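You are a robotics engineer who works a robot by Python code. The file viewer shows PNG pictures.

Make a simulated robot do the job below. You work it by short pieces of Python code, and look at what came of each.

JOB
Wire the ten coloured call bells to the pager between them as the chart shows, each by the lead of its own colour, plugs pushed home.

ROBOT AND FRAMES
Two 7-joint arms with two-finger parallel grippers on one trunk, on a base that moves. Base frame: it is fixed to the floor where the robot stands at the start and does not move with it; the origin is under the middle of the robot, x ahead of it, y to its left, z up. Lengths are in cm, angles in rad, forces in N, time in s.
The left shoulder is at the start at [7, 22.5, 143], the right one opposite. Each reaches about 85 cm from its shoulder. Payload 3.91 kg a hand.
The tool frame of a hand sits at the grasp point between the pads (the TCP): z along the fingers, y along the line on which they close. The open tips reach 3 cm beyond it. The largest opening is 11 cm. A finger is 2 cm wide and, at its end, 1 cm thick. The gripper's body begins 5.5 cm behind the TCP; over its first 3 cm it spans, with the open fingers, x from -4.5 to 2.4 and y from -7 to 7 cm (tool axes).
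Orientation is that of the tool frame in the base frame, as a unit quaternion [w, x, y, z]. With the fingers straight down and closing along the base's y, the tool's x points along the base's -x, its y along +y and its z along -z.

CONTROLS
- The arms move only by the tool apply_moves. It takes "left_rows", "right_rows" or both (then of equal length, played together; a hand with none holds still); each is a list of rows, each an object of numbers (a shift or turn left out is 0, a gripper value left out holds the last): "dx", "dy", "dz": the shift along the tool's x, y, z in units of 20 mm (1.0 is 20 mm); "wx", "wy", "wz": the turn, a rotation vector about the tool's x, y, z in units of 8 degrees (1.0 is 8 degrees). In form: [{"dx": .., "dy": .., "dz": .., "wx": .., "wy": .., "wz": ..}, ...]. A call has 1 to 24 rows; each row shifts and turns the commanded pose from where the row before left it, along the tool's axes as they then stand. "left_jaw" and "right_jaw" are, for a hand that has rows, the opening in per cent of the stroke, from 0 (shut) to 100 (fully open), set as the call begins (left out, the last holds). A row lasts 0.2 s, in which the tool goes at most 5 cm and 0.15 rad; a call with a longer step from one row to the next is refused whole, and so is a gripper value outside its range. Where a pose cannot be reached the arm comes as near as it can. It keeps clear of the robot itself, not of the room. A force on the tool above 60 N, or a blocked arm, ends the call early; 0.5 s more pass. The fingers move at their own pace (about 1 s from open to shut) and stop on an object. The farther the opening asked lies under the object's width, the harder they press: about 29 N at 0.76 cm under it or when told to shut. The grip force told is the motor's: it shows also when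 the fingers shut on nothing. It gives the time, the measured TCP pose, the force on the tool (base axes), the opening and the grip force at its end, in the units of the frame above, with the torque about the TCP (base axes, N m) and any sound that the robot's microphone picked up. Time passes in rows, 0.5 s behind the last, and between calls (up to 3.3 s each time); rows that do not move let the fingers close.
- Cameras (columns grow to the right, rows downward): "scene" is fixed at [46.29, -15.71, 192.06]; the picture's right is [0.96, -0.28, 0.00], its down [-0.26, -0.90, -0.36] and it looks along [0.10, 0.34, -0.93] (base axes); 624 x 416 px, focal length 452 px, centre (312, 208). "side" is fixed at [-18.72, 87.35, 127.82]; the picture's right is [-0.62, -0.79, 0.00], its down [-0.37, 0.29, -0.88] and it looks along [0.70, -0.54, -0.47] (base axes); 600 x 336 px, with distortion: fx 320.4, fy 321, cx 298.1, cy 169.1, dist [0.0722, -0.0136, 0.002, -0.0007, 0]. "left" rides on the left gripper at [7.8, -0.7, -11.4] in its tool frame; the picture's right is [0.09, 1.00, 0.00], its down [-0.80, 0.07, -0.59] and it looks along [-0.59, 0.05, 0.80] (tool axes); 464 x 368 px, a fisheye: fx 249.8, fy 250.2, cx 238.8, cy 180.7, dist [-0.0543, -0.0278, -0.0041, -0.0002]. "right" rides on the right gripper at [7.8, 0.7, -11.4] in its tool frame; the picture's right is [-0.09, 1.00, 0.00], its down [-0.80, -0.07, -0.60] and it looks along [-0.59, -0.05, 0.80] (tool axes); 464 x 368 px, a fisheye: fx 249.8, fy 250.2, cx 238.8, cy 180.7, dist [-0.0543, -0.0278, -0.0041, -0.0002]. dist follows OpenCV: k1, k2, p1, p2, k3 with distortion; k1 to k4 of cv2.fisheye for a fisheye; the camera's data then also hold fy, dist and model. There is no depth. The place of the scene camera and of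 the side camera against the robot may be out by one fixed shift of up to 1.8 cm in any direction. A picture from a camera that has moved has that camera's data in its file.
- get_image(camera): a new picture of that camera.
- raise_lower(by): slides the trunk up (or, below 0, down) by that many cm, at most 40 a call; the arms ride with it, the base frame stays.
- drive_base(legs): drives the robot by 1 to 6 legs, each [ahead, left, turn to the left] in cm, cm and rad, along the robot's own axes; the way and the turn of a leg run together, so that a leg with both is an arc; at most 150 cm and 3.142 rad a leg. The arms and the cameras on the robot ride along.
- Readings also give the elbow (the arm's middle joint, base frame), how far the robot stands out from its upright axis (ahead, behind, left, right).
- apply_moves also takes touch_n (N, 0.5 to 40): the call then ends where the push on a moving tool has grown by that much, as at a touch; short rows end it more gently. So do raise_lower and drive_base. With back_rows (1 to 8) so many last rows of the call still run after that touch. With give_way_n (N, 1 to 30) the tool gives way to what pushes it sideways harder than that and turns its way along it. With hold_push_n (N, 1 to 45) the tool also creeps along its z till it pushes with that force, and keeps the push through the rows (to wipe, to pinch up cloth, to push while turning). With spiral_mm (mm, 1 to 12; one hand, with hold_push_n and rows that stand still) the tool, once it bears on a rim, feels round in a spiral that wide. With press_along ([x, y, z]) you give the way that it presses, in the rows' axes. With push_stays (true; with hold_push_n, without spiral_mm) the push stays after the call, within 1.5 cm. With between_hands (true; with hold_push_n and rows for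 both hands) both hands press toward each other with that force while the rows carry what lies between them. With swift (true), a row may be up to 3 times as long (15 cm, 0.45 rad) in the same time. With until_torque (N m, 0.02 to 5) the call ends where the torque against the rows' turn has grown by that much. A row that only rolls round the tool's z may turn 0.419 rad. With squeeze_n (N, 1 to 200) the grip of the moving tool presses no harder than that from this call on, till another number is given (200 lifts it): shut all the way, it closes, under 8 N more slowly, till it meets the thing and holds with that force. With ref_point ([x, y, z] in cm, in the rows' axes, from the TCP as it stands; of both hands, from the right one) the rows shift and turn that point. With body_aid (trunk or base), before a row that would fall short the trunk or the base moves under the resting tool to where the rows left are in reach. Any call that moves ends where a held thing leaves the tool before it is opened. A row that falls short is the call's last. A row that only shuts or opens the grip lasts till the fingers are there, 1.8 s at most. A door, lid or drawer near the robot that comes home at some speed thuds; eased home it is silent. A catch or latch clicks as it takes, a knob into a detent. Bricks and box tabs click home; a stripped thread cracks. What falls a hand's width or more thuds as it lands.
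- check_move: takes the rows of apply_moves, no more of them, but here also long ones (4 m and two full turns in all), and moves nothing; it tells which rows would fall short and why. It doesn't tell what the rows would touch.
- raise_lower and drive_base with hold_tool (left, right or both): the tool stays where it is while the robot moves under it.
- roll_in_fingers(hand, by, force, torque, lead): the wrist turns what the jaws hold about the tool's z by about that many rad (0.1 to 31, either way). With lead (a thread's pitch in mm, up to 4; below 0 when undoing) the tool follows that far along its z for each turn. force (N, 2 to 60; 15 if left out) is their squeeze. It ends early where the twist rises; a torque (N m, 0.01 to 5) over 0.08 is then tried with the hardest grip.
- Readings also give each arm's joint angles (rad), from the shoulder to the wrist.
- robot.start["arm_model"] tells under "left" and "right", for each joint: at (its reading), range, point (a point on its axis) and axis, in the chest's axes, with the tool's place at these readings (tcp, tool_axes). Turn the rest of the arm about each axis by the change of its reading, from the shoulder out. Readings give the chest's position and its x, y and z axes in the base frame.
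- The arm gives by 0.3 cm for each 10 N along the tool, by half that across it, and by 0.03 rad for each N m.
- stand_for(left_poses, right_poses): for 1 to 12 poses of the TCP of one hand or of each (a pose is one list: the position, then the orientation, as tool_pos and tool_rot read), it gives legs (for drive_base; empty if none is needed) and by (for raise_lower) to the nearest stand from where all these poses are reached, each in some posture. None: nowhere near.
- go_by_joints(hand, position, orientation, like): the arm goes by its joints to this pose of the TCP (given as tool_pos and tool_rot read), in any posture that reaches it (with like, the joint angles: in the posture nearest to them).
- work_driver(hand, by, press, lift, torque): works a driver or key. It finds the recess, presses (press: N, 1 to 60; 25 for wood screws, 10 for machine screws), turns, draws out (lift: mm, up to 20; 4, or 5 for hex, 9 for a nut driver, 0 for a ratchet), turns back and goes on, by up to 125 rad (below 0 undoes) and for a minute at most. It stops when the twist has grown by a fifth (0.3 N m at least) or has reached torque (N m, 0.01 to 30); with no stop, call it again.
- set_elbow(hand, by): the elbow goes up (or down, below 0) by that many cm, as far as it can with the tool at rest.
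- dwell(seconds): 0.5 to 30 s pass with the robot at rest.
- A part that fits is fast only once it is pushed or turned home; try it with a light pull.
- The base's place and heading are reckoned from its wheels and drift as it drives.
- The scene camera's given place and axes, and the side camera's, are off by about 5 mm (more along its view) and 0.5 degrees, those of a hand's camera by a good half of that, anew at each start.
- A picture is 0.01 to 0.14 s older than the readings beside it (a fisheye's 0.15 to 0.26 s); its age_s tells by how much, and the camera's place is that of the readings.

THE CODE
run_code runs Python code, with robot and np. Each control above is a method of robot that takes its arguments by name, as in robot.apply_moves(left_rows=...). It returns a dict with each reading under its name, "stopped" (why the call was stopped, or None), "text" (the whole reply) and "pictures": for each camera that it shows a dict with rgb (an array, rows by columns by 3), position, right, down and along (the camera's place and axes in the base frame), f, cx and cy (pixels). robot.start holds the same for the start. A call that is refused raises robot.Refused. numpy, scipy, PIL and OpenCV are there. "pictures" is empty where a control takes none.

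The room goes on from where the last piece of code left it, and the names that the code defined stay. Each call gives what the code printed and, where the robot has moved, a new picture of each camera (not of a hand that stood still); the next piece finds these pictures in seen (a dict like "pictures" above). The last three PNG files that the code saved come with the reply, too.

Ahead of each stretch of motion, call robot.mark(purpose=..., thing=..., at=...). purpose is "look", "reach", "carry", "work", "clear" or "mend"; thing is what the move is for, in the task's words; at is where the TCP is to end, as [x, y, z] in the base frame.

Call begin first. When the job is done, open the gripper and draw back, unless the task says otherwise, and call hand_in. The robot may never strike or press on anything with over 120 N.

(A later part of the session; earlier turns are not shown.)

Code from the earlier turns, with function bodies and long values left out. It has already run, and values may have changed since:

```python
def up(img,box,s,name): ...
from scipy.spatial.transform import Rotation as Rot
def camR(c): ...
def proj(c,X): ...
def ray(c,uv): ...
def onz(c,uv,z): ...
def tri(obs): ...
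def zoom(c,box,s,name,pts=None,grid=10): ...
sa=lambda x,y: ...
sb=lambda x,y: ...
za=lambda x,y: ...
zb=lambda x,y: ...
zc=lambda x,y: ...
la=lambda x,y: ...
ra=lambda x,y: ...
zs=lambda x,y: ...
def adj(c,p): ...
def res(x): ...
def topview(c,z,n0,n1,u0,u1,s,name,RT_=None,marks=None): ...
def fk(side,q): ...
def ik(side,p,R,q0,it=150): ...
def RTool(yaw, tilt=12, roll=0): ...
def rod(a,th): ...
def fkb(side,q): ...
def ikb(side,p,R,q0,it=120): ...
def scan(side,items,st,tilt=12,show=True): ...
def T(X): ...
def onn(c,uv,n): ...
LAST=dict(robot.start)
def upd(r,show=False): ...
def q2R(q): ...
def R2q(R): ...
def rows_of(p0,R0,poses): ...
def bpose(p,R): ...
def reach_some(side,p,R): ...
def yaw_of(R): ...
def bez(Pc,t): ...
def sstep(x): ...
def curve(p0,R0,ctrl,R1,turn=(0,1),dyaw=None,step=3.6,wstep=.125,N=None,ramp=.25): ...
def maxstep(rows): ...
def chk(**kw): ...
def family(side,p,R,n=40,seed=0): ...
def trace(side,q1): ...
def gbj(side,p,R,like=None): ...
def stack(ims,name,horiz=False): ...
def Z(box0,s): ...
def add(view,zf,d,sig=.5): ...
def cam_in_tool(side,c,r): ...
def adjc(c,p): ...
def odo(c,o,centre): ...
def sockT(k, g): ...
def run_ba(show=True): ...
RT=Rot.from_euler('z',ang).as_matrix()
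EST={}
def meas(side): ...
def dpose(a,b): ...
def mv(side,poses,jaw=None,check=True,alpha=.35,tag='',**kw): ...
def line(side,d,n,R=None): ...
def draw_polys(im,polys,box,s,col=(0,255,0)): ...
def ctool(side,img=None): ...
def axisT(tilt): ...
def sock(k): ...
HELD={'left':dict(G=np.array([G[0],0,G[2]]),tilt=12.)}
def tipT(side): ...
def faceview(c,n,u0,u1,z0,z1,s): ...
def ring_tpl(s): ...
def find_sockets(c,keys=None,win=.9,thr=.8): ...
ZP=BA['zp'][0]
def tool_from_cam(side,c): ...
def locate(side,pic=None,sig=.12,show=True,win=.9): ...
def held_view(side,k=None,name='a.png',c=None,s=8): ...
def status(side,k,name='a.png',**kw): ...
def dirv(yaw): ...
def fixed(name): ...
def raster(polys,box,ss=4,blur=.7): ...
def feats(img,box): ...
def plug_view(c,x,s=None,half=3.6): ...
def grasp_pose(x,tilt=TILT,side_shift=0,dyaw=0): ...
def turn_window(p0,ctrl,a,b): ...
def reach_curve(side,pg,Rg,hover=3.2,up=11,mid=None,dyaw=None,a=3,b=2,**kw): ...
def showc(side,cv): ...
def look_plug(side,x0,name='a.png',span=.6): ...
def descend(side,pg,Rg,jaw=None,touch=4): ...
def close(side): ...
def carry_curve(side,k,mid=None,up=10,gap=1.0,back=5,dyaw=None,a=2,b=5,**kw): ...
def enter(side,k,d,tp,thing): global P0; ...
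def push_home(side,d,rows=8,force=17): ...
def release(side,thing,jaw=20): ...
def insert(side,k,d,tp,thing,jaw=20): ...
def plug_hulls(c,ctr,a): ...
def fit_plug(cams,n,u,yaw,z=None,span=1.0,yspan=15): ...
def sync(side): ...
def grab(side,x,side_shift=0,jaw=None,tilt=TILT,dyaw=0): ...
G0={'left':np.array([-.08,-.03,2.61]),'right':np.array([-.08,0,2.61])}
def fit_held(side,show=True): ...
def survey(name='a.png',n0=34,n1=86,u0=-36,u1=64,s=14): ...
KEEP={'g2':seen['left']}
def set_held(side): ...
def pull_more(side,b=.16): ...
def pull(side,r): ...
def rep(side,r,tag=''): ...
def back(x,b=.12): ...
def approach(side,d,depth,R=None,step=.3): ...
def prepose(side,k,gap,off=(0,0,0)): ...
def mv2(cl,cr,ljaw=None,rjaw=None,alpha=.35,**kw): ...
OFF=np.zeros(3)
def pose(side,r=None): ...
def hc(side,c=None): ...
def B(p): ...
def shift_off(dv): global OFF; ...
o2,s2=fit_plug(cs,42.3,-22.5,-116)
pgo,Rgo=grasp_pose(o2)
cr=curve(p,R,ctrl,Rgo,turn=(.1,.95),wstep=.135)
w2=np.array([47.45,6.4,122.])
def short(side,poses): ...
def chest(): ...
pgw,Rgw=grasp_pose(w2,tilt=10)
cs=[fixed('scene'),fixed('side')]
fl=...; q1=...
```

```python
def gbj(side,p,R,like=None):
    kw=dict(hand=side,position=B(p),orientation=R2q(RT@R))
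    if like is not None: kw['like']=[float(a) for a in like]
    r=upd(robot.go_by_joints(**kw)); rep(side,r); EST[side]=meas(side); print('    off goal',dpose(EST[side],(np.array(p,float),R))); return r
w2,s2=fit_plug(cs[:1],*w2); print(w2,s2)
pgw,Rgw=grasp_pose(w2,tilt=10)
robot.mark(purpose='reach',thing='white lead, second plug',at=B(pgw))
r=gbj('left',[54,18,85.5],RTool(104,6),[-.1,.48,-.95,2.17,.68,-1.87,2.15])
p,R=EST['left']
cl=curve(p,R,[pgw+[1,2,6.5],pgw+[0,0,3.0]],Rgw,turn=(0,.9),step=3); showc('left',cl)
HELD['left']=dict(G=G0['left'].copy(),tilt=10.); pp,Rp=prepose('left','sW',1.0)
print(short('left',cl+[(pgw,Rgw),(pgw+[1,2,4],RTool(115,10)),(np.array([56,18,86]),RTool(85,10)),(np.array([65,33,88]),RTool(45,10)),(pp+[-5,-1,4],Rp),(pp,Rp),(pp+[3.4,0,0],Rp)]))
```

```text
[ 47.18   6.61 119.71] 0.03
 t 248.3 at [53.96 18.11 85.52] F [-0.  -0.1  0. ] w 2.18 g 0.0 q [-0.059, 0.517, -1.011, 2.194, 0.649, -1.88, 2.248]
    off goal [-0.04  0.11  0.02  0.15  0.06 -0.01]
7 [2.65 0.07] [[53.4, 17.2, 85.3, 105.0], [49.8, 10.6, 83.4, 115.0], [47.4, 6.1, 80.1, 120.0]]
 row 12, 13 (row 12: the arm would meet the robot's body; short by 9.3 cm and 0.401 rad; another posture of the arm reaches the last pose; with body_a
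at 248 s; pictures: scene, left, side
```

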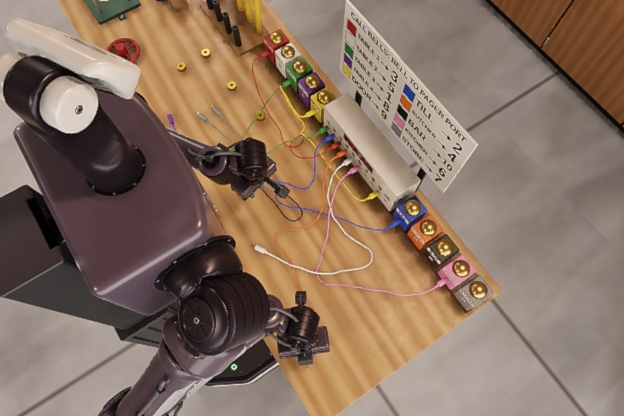

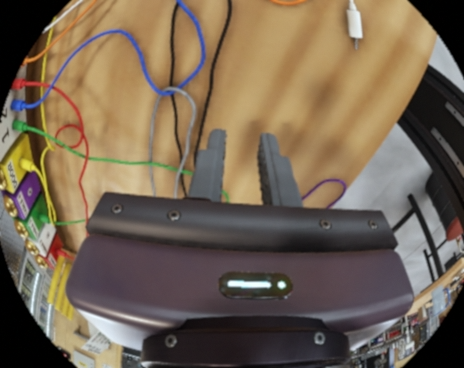

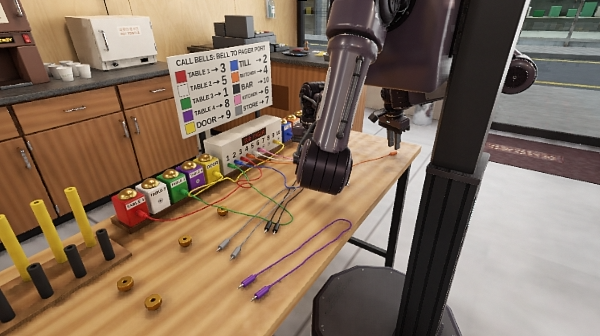

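```python
KEEP['L_grey']=seen['left']
topview(hc('left'),ZP-.4,48,72,4,40,40,'a.png')
pre=[cl[3],cl[-1],(pgw,Rgw)]
def carry_w(turn,zm,tl):
    ctrl=[pgw+[1,1,8],[60,20,zm],[71,40,zm],pp+[-4.5,-1,4],pp+[-2,0,.3],pp]
    c=curve(pgw,Rgw,ctrl,Rp,turn=turn,N=19); out=[]
    for i,(p_,R_) in enumerate(c):
        w=np.sin(np.pi*(i+1)/len(c))**2; out.append((p_,R_@Rot.from_euler('y',-tl*w,degrees=True).as_matrix()))
    return out
print(RTool(0,10)@Rot.from_euler('y',-10,degrees=True).as_matrix()@[0,0,1])
for turn in((.05,.85),(.3,.9),(.5,.92)):
    for zm in(87,84):
        for tl in(0,10):
            print(turn,zm,tl,short('left',pre+carry_w(turn,zm,tl)+[(pp+[3.4,0,0],Rp)]))
```

```text
[ 0.34  0.   -0.94]
(0.05, 0.85) 87 0 ok
(0.05, 0.85) 87 10 ok
(0.05, 0.85) 84 0 ok
(0.05, 0.85) 84 10 ok
(0.3, 0.9) 87 0 ok
(0.3, 0.9) 87 10 ok
(0.3, 0.9) 84 0 ok
(0.3, 0.9) 84 10 ok
(0.5, 0.92) 87 0 ok
(0.5, 0.92) 87 10  row 9 (row 9: joint 6 at its end (1 is at the shoulder); short by 2.4 cm and 0.017 rad; another posture of the arm reaches the last pose; with body_a
(0.5, 0.92) 84 0 ok
(0.5, 0.92) 84 10 ok
at 248 s; pictures: scene, side, a.png
```

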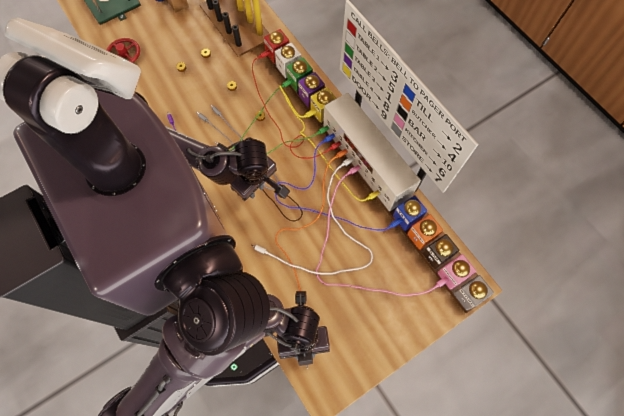

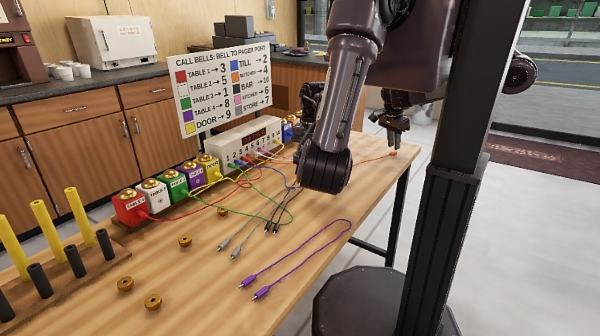

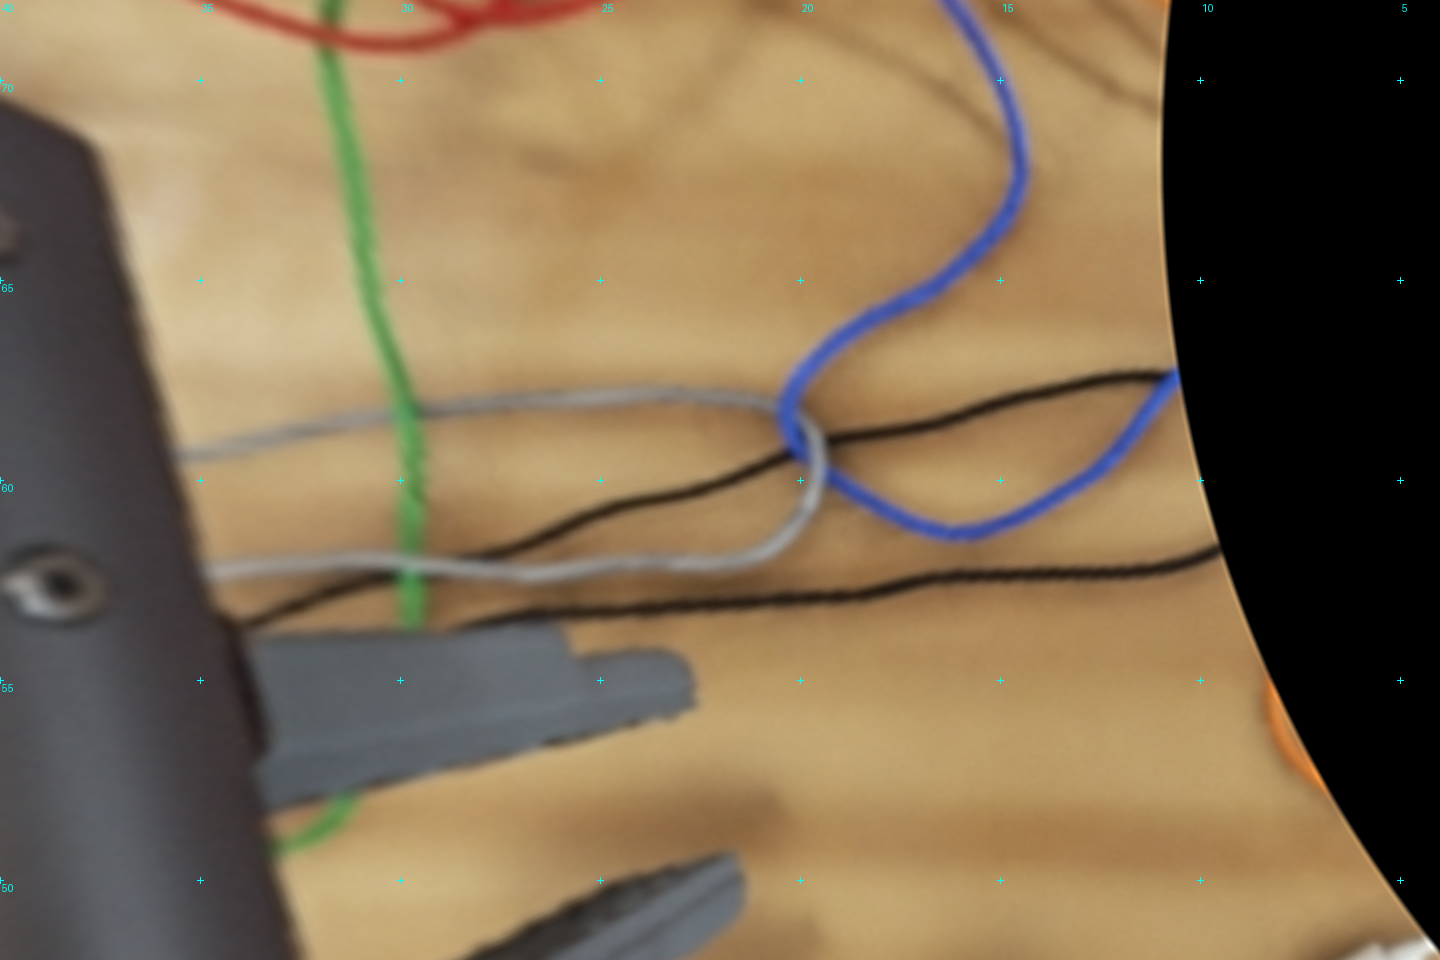

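```python
r=mv('left',cl)
```

```text
t 250.4 at [47.31  5.98 80.14] F [ 0.2 -0.2  0.4] w 2.18 g 0.0 q [0.072, 0.232, -1.367, 1.854, 0.637, -1.862, 2.817]
    off goal [-0.14 -0.16 -0.   -0.1   0.2  -0.16]
at 250 s; pictures: scene, left, side
```

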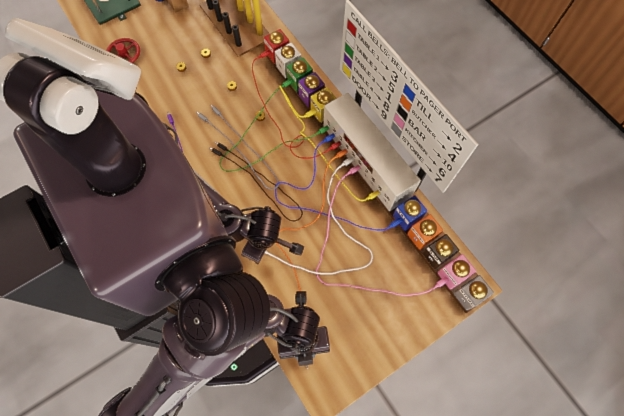

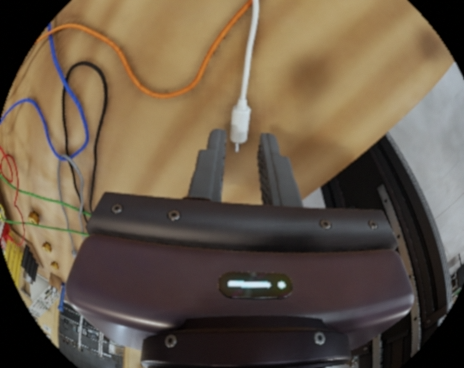

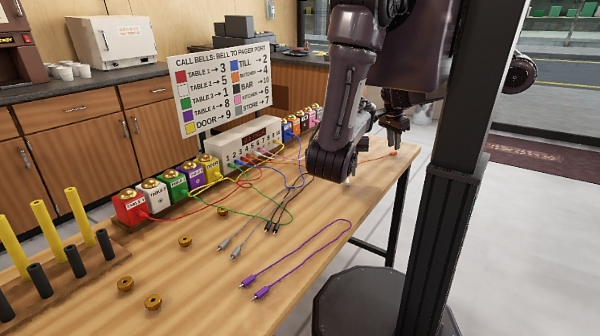

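```python
w2=look_plug('left',w2,span=.5)
```

```text
plug [ 47.43   6.56 120.05] 0.09 change [ 0.25 -0.05  0.35] cam-EST [ 0.16 -0.08 -0.2   0.01  0.15 -0.1 ]
at 250 s; pictures: a.png
```

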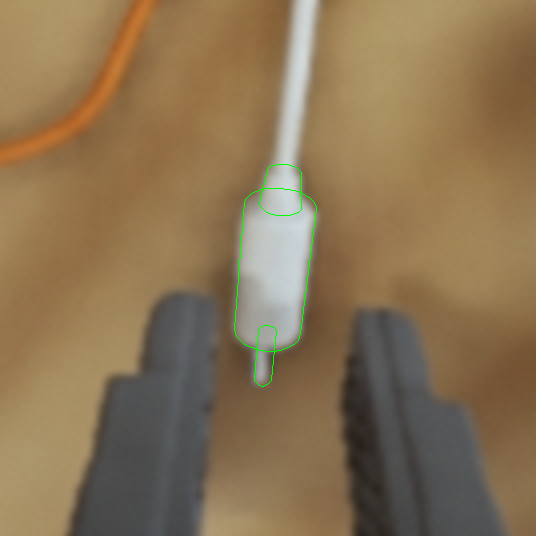

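```python
print(grab('left',back(w2,.05),tilt=10)); HELD['left']['G'][2]=2.58
```

```text
down t 252.2 at [47.7   6.   77.15] F [ 0.1 -0.3  0. ] w 2.18 g 0.1 
    off goal [-0.02 -0.05  0.01 -0.29 -0.12  0.1 ]
close t 253.0 at [47.68  6.02 77.11] F [ 0.2 -0.7  0.1] w 1.16 g 28.8 
    off goal [-0.04 -0.02 -0.03 -0.19 -0.08  0.06]
True
at 253 s; pictures: scene, left, side
```

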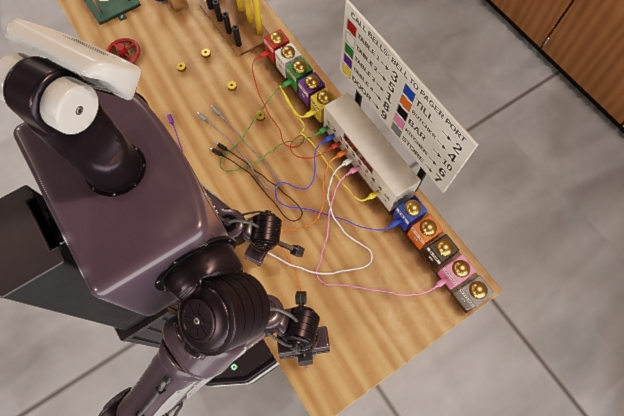

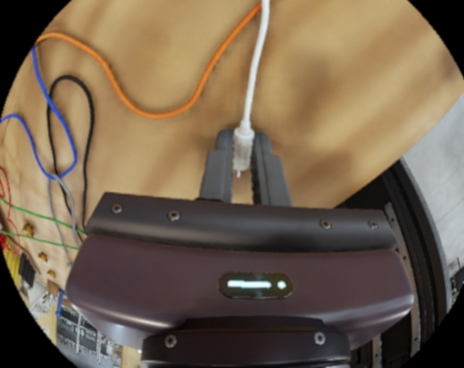

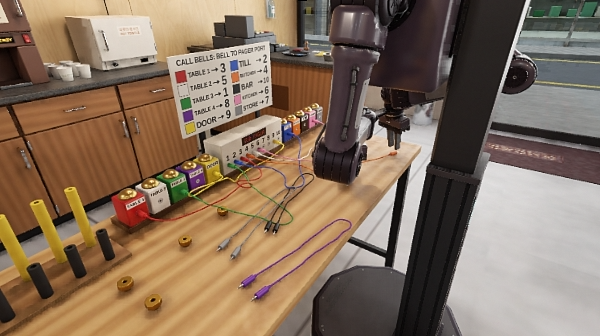

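```python
assert 1.0<LAST['left_width']<1.35
set_held('left')
p,R=EST['left']; pp,Rp=prepose('left','sW',1.0)
ctrl=[p+[1,1,8],[64,12,88],[73,36,88],pp+[-4.5,-1,4],pp+[-2,0,.3],pp]
cv=curve(p,R,ctrl,Rp,turn=(.05,.85),wstep=.135,step=4.2); showc('left',cv)
robot.mark(purpose='carry',thing='white plug to the white bell',at=B(pp))
r=mv('left',cv)
```

```text
held shift 0.04 score 0.088
24 [3.65 0.13] [[47.9, 6.2, 77.9, 120.0], [51.7, 8.7, 82.5, 112.0], [57.7, 14.4, 85.1, 91.0], [62.1, 20.3, 86.1, 69.0], [65.8, 26.4, 86.4, 47.0], [69.0, 33.3, 86.2, 26.0], [72.4, 42.1, 85.1, 4.0], [75.6, 49.8, 82.5, 0.0]]
 t 258.9 at [77.28 50.74 81.58] F [-0.  -0.1 -0.4] w 1.16 g 29.0 q [0.185, 0.017, 0.55, 1.517, -0.131, -1.531, -0.415]
    off goal [-0.07 -0.01  0.13  0.28 -0.03  0.19]
at 259 s; pictures: scene, left, side
```

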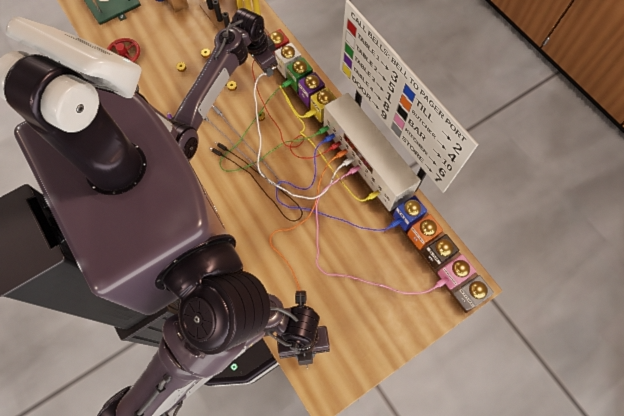

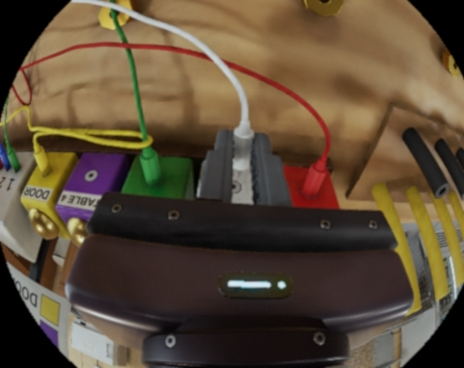

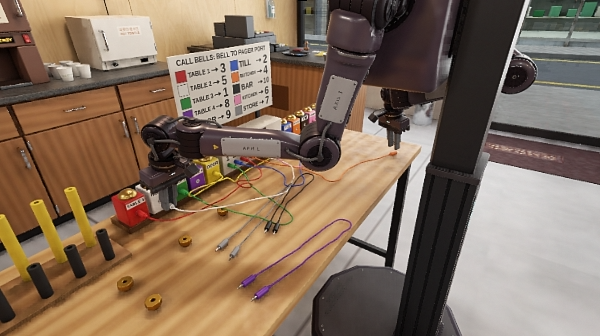

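```python
d,tp=status('left','sW',sig=.15)
```

```text
sockets ['sU'] max px 0.06 fit-reading [ 0.04  0.25 -0.09  0.03  0.01  0.02] fit-EST [-0.04  0.29 -0.05  0.21 -0.    0.1 ]
socket-tip [ 1.06 -0.31 -0.13] pin dir [1. 0. 0.]
at 259 s; pictures: a.png
```

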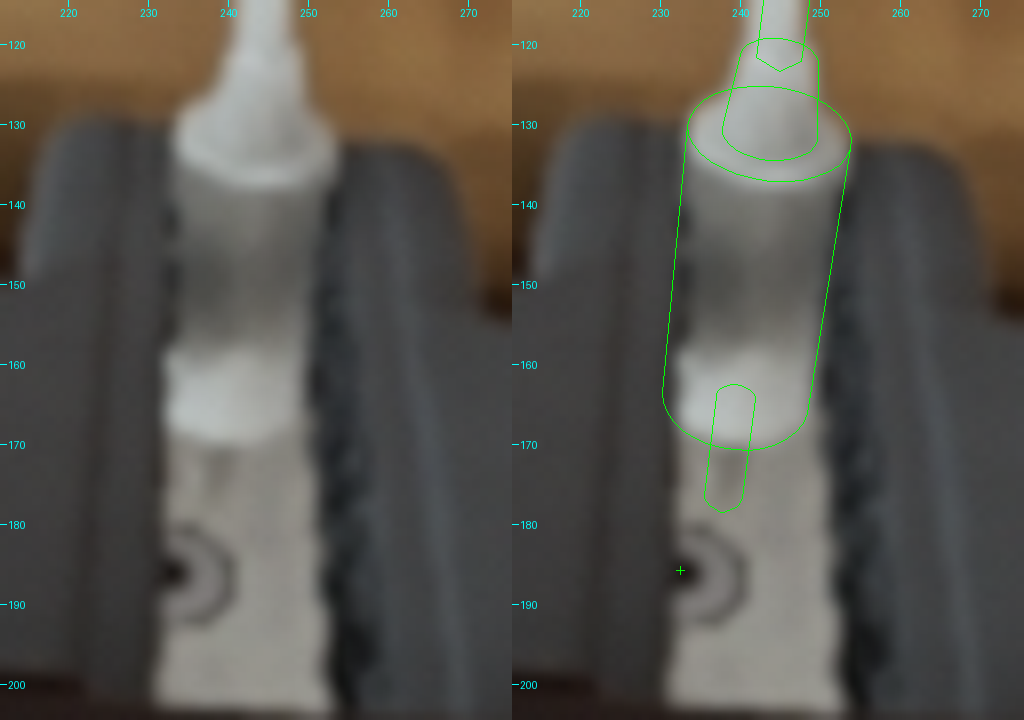

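```python
import inspect
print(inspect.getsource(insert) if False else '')
seen['left']=robot.get_image(camera='left')['pictures']['left']
d,tp=status('left','sW',sig=.15)
print(d,tp,EST['left'],HELD['left'])
```

```text
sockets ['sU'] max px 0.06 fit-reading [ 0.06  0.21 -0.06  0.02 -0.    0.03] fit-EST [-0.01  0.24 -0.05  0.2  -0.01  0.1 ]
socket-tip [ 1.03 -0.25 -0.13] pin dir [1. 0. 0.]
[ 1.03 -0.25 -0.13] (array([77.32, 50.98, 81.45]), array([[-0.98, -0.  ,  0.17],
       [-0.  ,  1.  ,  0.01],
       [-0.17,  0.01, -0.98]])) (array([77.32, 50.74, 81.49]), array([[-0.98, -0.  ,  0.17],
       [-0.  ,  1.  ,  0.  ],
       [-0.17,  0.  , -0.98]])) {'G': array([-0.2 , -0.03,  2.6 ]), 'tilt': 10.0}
at 259 s; pictures: a.png
```

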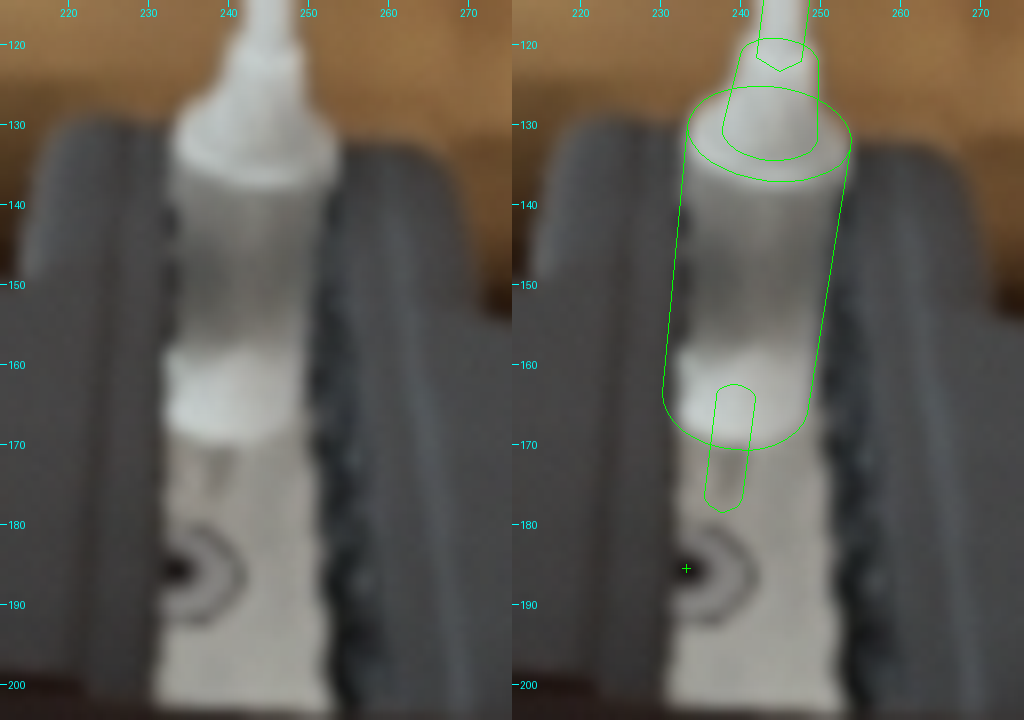

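```python
ok=insert('left','sW',d+[0.04,-0.02,0.07],tp,'white plug in the white bell'); print(ok)
```

```text
enter t 261.1 at [78.99 50.48 81.54] F [-2.7  0.1 -1.8] w 1.16 g 29.2 
    off goal [-0.31  0.02  0.11  0.13  0.45  0.23]
    depth 0.59
push t 263.0 at [79.78 50.55 81.52] F [-14.2  -1.7   0.5] w 1.16 g 28.9 
    >> heard: snap
    off goal [0.6  0.08 0.05 0.04 0.77 0.13]
    depth 1.39
pull t 263.8 at [79.74 50.56 81.47] F [ 2.3  0.9 -1.7] w 1.16 g 28.9 
    off goal [ 0.81  0.   -0.05 -0.25 -0.89 -0.  ]
    pull 0.85 [ 1.72  1.7  -2.42] moved -0.04
open t 265.4 at [79.62 50.67 81.46] F [ 0.4 -0.4 -0.4] w 2.17 g 0.1 
    off goal [-0.12  0.11 -0.01 -0.13 -0.1  -0.01]
True
at 265 s; pictures: scene, left, side
```

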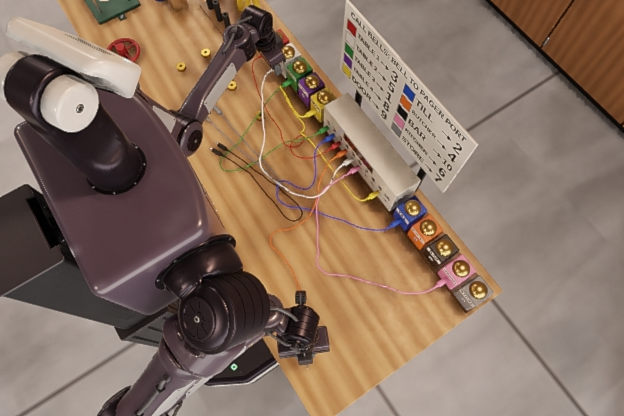

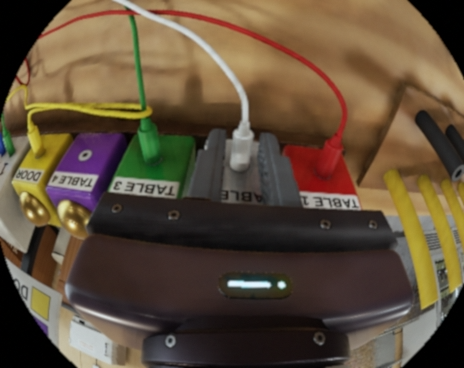

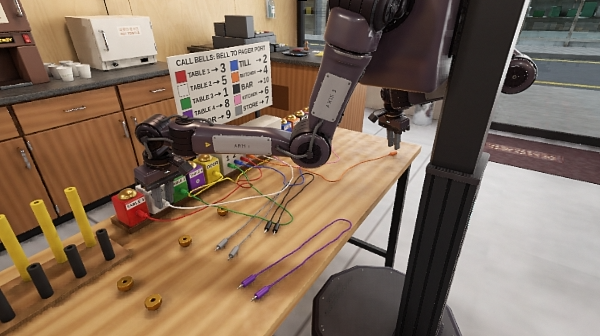

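```python
seen['right']=robot.get_image(camera='right')['pictures']['right']
print(o2, EST['right'], meas('right')[0])
x=look_plug('right',o2); print(x)
import shutil; shutil.copy('a.png','b.png')
cs=survey()
```

```text
[  42.35  -22.59 -115.99] (array([ 42.62, -22.02,  80.44]), array([[ 0.43,  0.9 , -0.09],
       [ 0.88, -0.44, -0.19],
       [-0.21,  0.  , -0.98]])) [ 42.75 -22.01  80.18]
plug [  42.4   -22.81 -116.45] 0.09 change [ 0.05 -0.21 -0.45] cam-EST [ 0.07  0.08 -0.24  0.18 -0.22 -0.01]
[  42.4   -22.81 -116.45]
at 265 s; pictures: b.png, a.png
```

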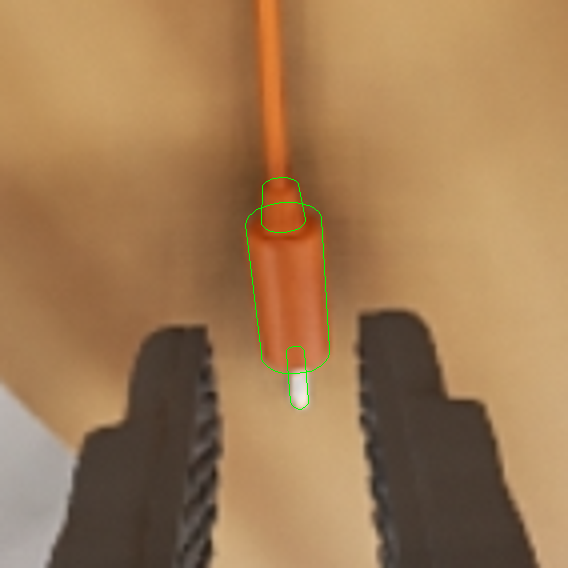

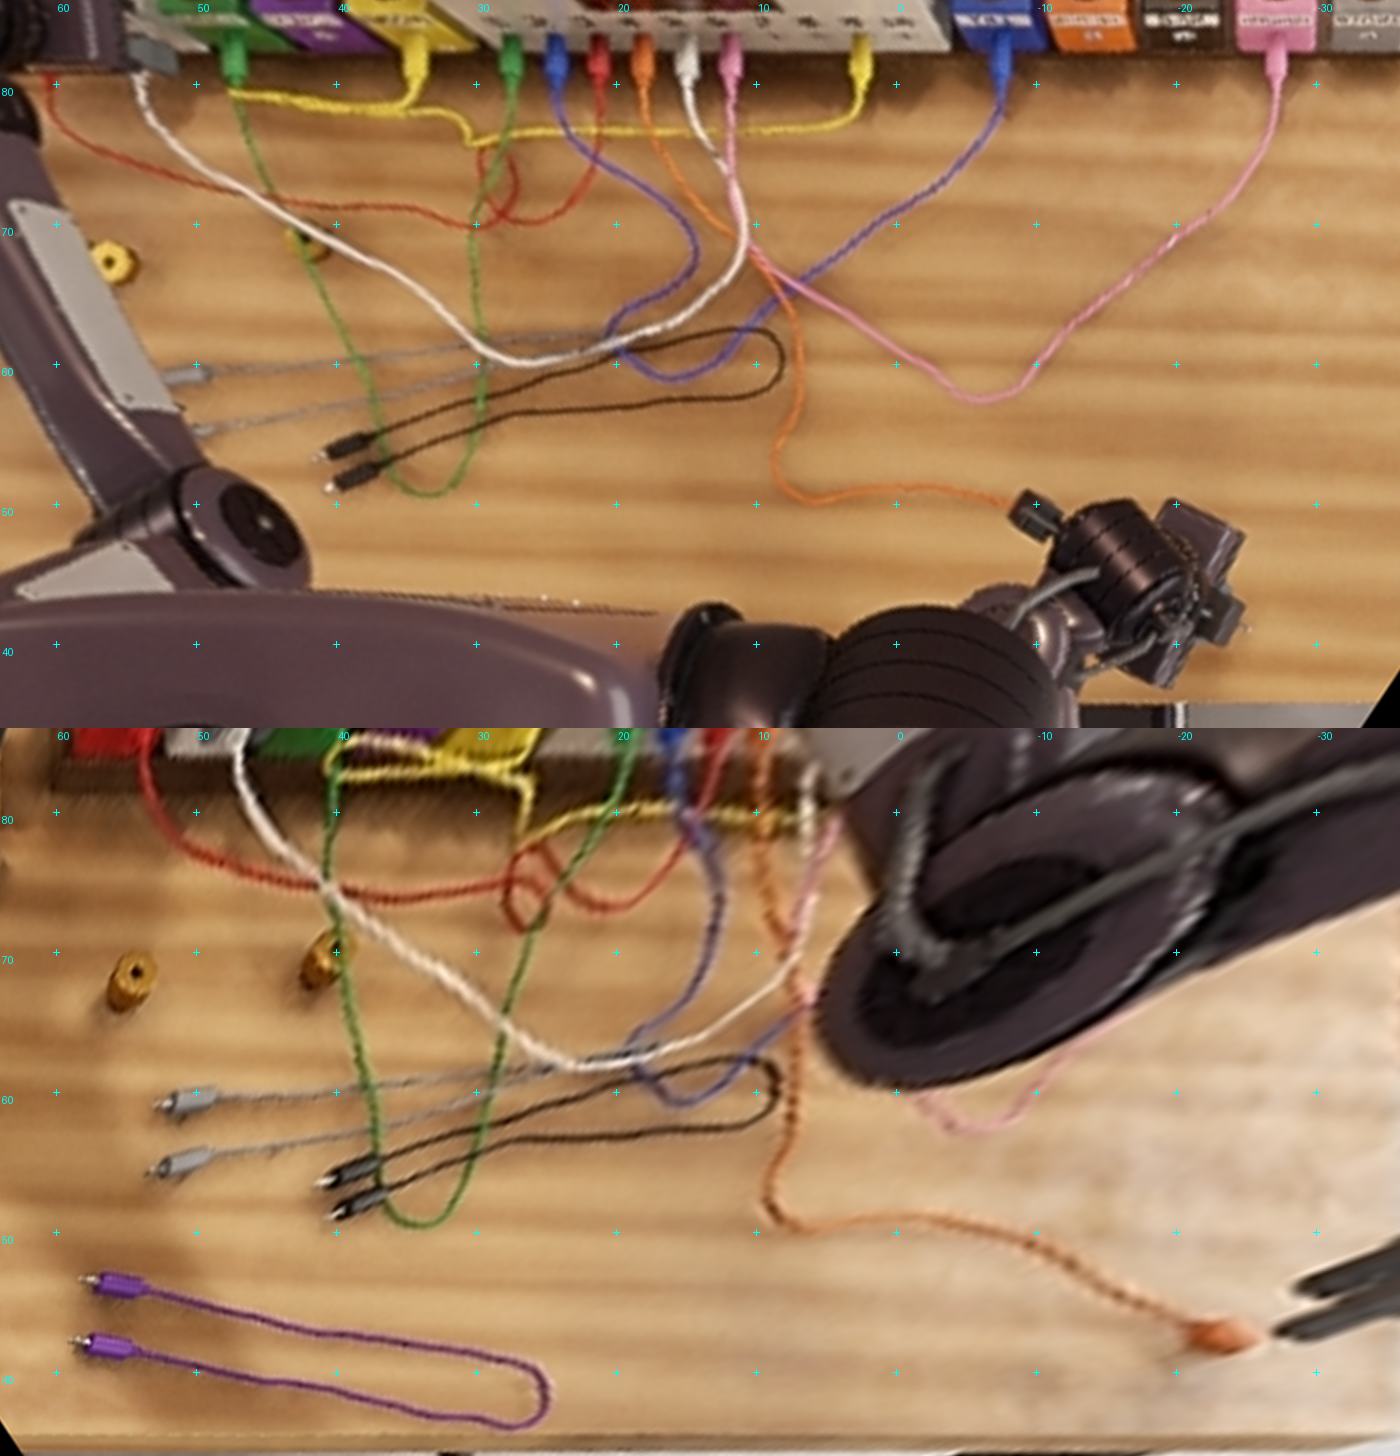

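```python
p0,R0=EST['left']
for tgt,yw,tl in [((56,46,87),70,12),((56,44,86),80,12),((55,46,88),60,12),((56,44,88),80,5)]:
    cv=curve(p0,R0,[p0+[-0.8,0,4.5],p0+[-6,-1,7.5],np.array(tgt,float)],RTool(yw,tl),turn=(0.25,1.0),step=4.2) if False else None
import inspect
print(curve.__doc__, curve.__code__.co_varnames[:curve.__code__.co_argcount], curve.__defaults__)
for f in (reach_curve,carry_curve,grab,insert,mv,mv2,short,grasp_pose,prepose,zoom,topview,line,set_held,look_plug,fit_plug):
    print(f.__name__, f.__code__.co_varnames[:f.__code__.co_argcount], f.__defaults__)
```

```text
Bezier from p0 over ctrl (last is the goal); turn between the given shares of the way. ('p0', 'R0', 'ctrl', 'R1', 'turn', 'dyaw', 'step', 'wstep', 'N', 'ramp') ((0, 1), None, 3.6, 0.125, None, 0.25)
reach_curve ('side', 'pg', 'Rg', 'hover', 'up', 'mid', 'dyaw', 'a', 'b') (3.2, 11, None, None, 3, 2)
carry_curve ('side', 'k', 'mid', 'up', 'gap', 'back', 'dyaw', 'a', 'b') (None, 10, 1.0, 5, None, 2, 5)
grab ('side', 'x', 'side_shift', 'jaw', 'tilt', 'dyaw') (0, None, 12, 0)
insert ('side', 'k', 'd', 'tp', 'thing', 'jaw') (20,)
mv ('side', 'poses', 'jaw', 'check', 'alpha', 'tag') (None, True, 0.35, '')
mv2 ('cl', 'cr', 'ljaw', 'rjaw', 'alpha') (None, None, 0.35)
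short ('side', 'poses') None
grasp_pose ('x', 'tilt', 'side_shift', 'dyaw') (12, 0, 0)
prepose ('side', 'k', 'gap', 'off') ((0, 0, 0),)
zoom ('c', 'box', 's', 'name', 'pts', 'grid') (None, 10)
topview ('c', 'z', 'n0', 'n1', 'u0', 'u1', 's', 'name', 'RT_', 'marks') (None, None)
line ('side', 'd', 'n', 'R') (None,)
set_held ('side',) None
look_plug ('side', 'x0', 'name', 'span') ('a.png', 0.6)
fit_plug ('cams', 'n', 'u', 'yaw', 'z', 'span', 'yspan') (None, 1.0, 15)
at 265 s; pictures: none, as the robot has not moved
```

```python
p0,R0=EST['left']
for tgt,yw,tl in [((56,46,87),70,12),((56,44,86),80,12),((55,46,88),60,12),((56,44,88),80,5)]:
    cv=curve(p0,R0,[p0+[0,0,6],p0+[-5,0,9],np.array(tgt,float)+[6,0,3],np.array(tgt,float)],RTool(yw,tl),turn=(0.25,1.0),step=4.0)
    print(tgt,yw,len(cv),short('left',cv))
showc('left',cv)
```

```text
(56, 46, 87) 70 16  row 13, 14, 16 (row 13: joint 5, 7 at its end (1 is at the shoulder); short by 1.6 cm and 0.105 rad; another posture of the arm reaches the last pose
(56, 44, 86) 80 18  row 13, 14, 15, 16, 18 (row 13: joint 5, 7 at its end (1 is at the shoulder); short by 1.5 cm and 0.105 rad; another posture of the arm reaches the l
(55, 46, 88) 60 14  row 13 (row 13: joint 5, 7 at its end (1 is at the shoulder); short by 0.8 cm and 0.035 rad; another posture of the arm reaches the last pose; with b
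(56, 44, 88) 80 18  row 13, 14, 15, 16, 18 (row 13: joint 5, 7 at its end (1 is at the shoulder); short by 1.6 cm and 0.122 rad; another posture of the arm reaches the l
18 [3.01 0.11] [[79.6, 50.7, 82.3, 0.0], [75.7, 49.8, 87.7, 2.0], [70.5, 48.1, 89.4, 21.0], [66.3, 46.6, 89.8, 40.0], [62.0, 45.2, 89.6, 59.0], [57.6, 44.1, 88.6, 76.0]]
at 265 s; pictures: scene, side
```

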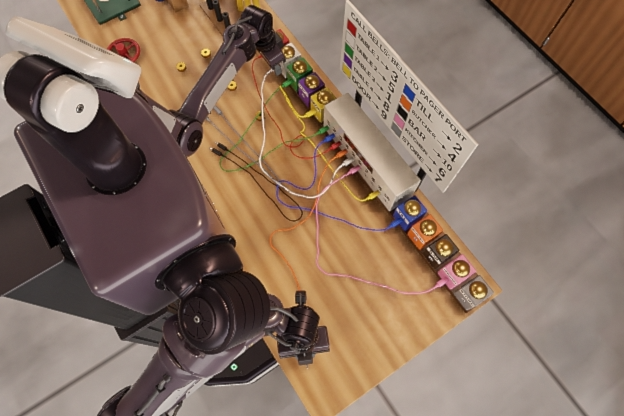

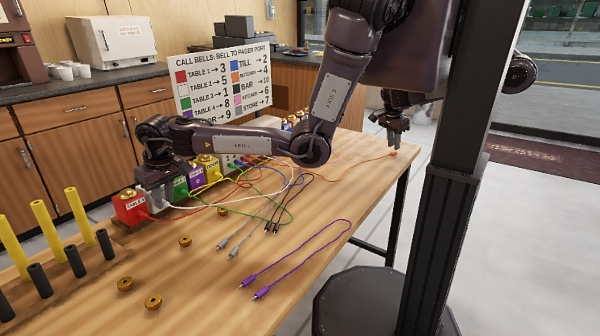

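```python
print([k for k in LAST.keys()])
for k in LAST:
    if 'joint' in k or 'elbow' in k: print(k,np.round(LAST[k],2) if not isinstance(LAST[k],dict) else LAST[k])
for j in robot.start['arm_model']['left']['joints'] if isinstance(robot.start['arm_model']['left'],dict) and 'joints' in robot.start['arm_model']['left'] else []: print(j['range'])
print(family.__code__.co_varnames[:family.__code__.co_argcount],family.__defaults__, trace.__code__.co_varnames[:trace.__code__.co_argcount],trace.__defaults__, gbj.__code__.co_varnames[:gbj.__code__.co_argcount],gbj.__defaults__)
pg,Rg=grasp_pose(np.array([45.8,55.9,80.]))
f=family('left',pg+[0,0,3.2],Rg)
print(f if f is not None else '')
```

```text
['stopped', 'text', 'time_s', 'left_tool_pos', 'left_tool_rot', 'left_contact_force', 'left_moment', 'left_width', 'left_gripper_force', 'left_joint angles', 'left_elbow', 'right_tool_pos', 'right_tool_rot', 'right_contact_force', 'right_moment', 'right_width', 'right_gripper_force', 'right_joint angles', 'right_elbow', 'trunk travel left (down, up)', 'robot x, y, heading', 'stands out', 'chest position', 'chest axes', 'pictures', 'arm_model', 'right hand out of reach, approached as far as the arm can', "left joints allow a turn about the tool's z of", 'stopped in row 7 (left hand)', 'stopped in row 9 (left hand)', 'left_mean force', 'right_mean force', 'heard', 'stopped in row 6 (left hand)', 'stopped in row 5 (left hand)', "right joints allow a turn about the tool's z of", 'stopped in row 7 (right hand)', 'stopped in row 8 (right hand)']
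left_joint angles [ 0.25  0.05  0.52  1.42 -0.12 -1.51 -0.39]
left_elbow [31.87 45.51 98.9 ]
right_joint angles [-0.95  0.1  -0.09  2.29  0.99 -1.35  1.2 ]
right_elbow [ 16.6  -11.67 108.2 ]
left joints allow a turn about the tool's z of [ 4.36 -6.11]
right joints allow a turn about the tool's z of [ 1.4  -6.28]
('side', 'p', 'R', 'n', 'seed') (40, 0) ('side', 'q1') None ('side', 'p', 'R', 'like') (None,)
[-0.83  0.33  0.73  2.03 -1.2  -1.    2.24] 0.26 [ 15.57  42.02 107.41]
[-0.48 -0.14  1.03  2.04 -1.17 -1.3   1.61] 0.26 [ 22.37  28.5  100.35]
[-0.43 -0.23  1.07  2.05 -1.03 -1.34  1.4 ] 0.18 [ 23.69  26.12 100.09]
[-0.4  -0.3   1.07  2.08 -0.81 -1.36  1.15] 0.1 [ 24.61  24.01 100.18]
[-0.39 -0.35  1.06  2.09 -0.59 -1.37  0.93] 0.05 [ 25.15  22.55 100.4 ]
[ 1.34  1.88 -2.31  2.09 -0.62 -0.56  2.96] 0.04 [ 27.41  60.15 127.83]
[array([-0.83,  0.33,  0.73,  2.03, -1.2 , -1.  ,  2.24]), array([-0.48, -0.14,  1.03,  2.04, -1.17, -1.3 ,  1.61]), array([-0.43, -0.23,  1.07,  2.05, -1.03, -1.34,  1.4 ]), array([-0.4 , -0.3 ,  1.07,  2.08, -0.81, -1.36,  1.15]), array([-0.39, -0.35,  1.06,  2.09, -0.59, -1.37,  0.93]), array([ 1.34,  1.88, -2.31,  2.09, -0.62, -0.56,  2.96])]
at 265 s; pictures: none, as the robot has not moved
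```

```python
cs=[fixed('scene'),fixed('side')] if False else cs
print(type(cs), len(cs))
p0,R0=EST['left']
u1=np.array([45.8,55.9,80.]); u2=np.array([41.5,56.6,80.])
pg,Rg=grasp_pose(u1); ph=pg+[0,0,3.4]
for turn in [(0.3,1.0),(0.45,1.0)]:
  for mid in [(56,52,88),(54,56,87)]:
    cv=curve(p0,R0,[p0+[0,0,6],p0+[-5,0,9],np.array(mid,float),ph+[0,0,5],ph],Rg,turn=turn,step=4.2,wstep=.14)
    print(turn,mid,len(cv),short('left',cv))
showc('left',cv)
```

```text
<class 'list'> 2
(0.3, 1.0) (56, 52, 88) 18 ok
(0.3, 1.0) (54, 56, 87) 18 ok
(0.45, 1.0) (56, 52, 88) 19 ok
(0.45, 1.0) (54, 56, 87) 19 ok
19 [3.9  0.13] [[79.6, 50.7, 82.3, 0.0], [74.4, 51.4, 87.1, 0.0], [63.4, 53.2, 87.5, 4.0], [57.3, 54.2, 86.8, 27.0], [52.3, 54.9, 85.6, 49.0], [47.3, 55.3, 83.5, 70.0], [45.7, 55.3, 80.6, 80.0]]
at 265 s; pictures: scene, side
```

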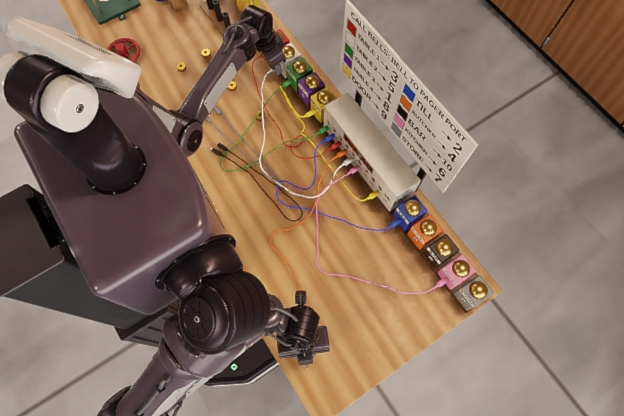

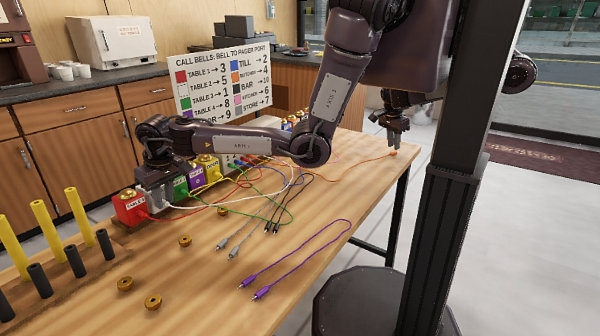

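```python
cv=curve(p0,R0,[p0+[0,0,6],p0+[-5,0,9],np.array((56,52,88),float),ph+[0,0,5],ph],Rg,turn=(0.3,1.0),step=4.2,wstep=.14)
robot.mark(purpose='clear',thing='white plug in the white bell',at=B(ph))
mv('left',cv)
pg,Rg=grasp_pose(x)
robot.mark(purpose='reach',thing='second plug of the orange lead',at=B(pg))
grab('right',back(x,.05))
```

```text
t 272.1 at [45.77 55.16 80.45] F [-0.1 -0.2 -0.3] w 2.17 g 0.1 q [-0.916, 0.442, 0.682, 2.054, -1.162, -0.93, 2.351]
    off goal [ 0.08 -0.13 -0.1  -0.01  0.1  -0.15]
down t 273.8 at [ 42.54 -22.28  77.13] F [-0.2  0.2  1.6] w 2.15 g 0.1 
    off goal [-0.16 -0.08 -0.02  0.24  0.06 -0.03]
close t 274.6 at [ 42.56 -22.29  77.13] F [1.4 0.1 2.4] w 1.17 g 29.2 
    off goal [-0.09 -0.06 -0.01  0.09 -0.11 -0.  ]
at 275 s; pictures: scene, right, left, side
```

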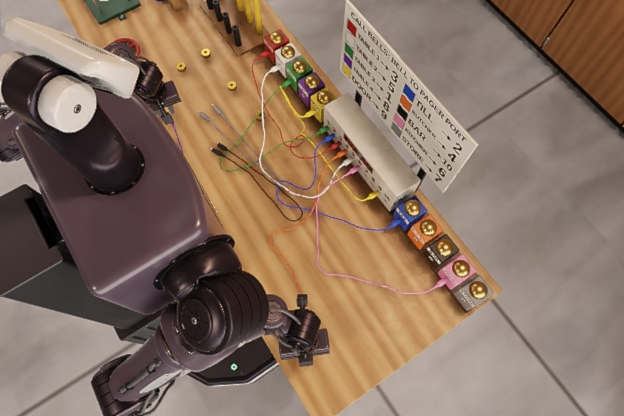

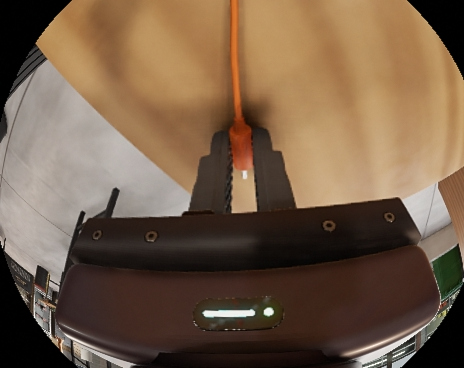

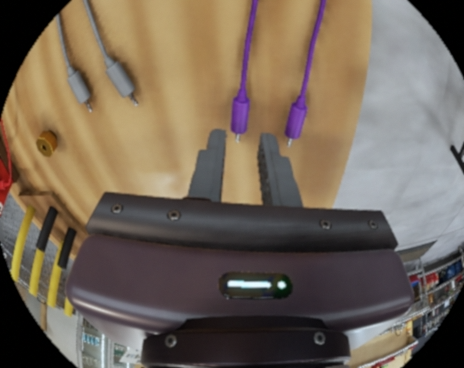

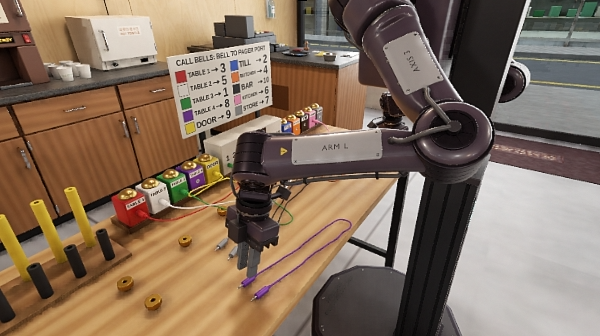

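```python
set_held('right'); print(HELD['right'])
shutil.copy('a.png','b.png')
pp,Rp=prepose('right','sO',1.0)
print(pp)
cv=carry_curve('right','sO',mid=np.array([58,-20,86.]),up=7,back=4)
showc('right',cv); print(short('right',cv))
```

```text
held shift -0.1 score 0.021
{'G': array([-0.06, -0.02,  2.61]), 'tilt': 12.0}
[ 77.39 -14.51  81.4 ]
Traceback (most recent call last):
  File "code153", line 5, in <module>
    cv=carry_curve('right','sO',mid=np.array([58,-20,86.]),up=7,back=4)
  File "code49", line 6, in carry_curve
    return curve(p,R,ctrl,Rp,turn=turn_window(p,ctrl,a,b),dyaw=dyaw,**kw)
                                  ~~~~~~~~~~~^^^^^^^^^^^^
  File "code45", line 7, in turn_window
    Pp=bez([p0]+list(ctrl),np.linspace(0,1,100)); L=np.linalg.norm(np.diff(Pp,axis=0),axis=1).sum(); return (min(a/L,.45),max(1-b/L,.55))
  File "code14", line 6, in bez
    Pc=np.array(Pc,float); n=len(Pc)-1; t=np.atleast_1d(t)[:,None]
ValueError: setting an array element with a sequence. The requested array has an inhomogeneous shape after 1 dimensions. The detected shape was (8,) + inhomogeneous part.
at 275 s; pictures: b.png
```

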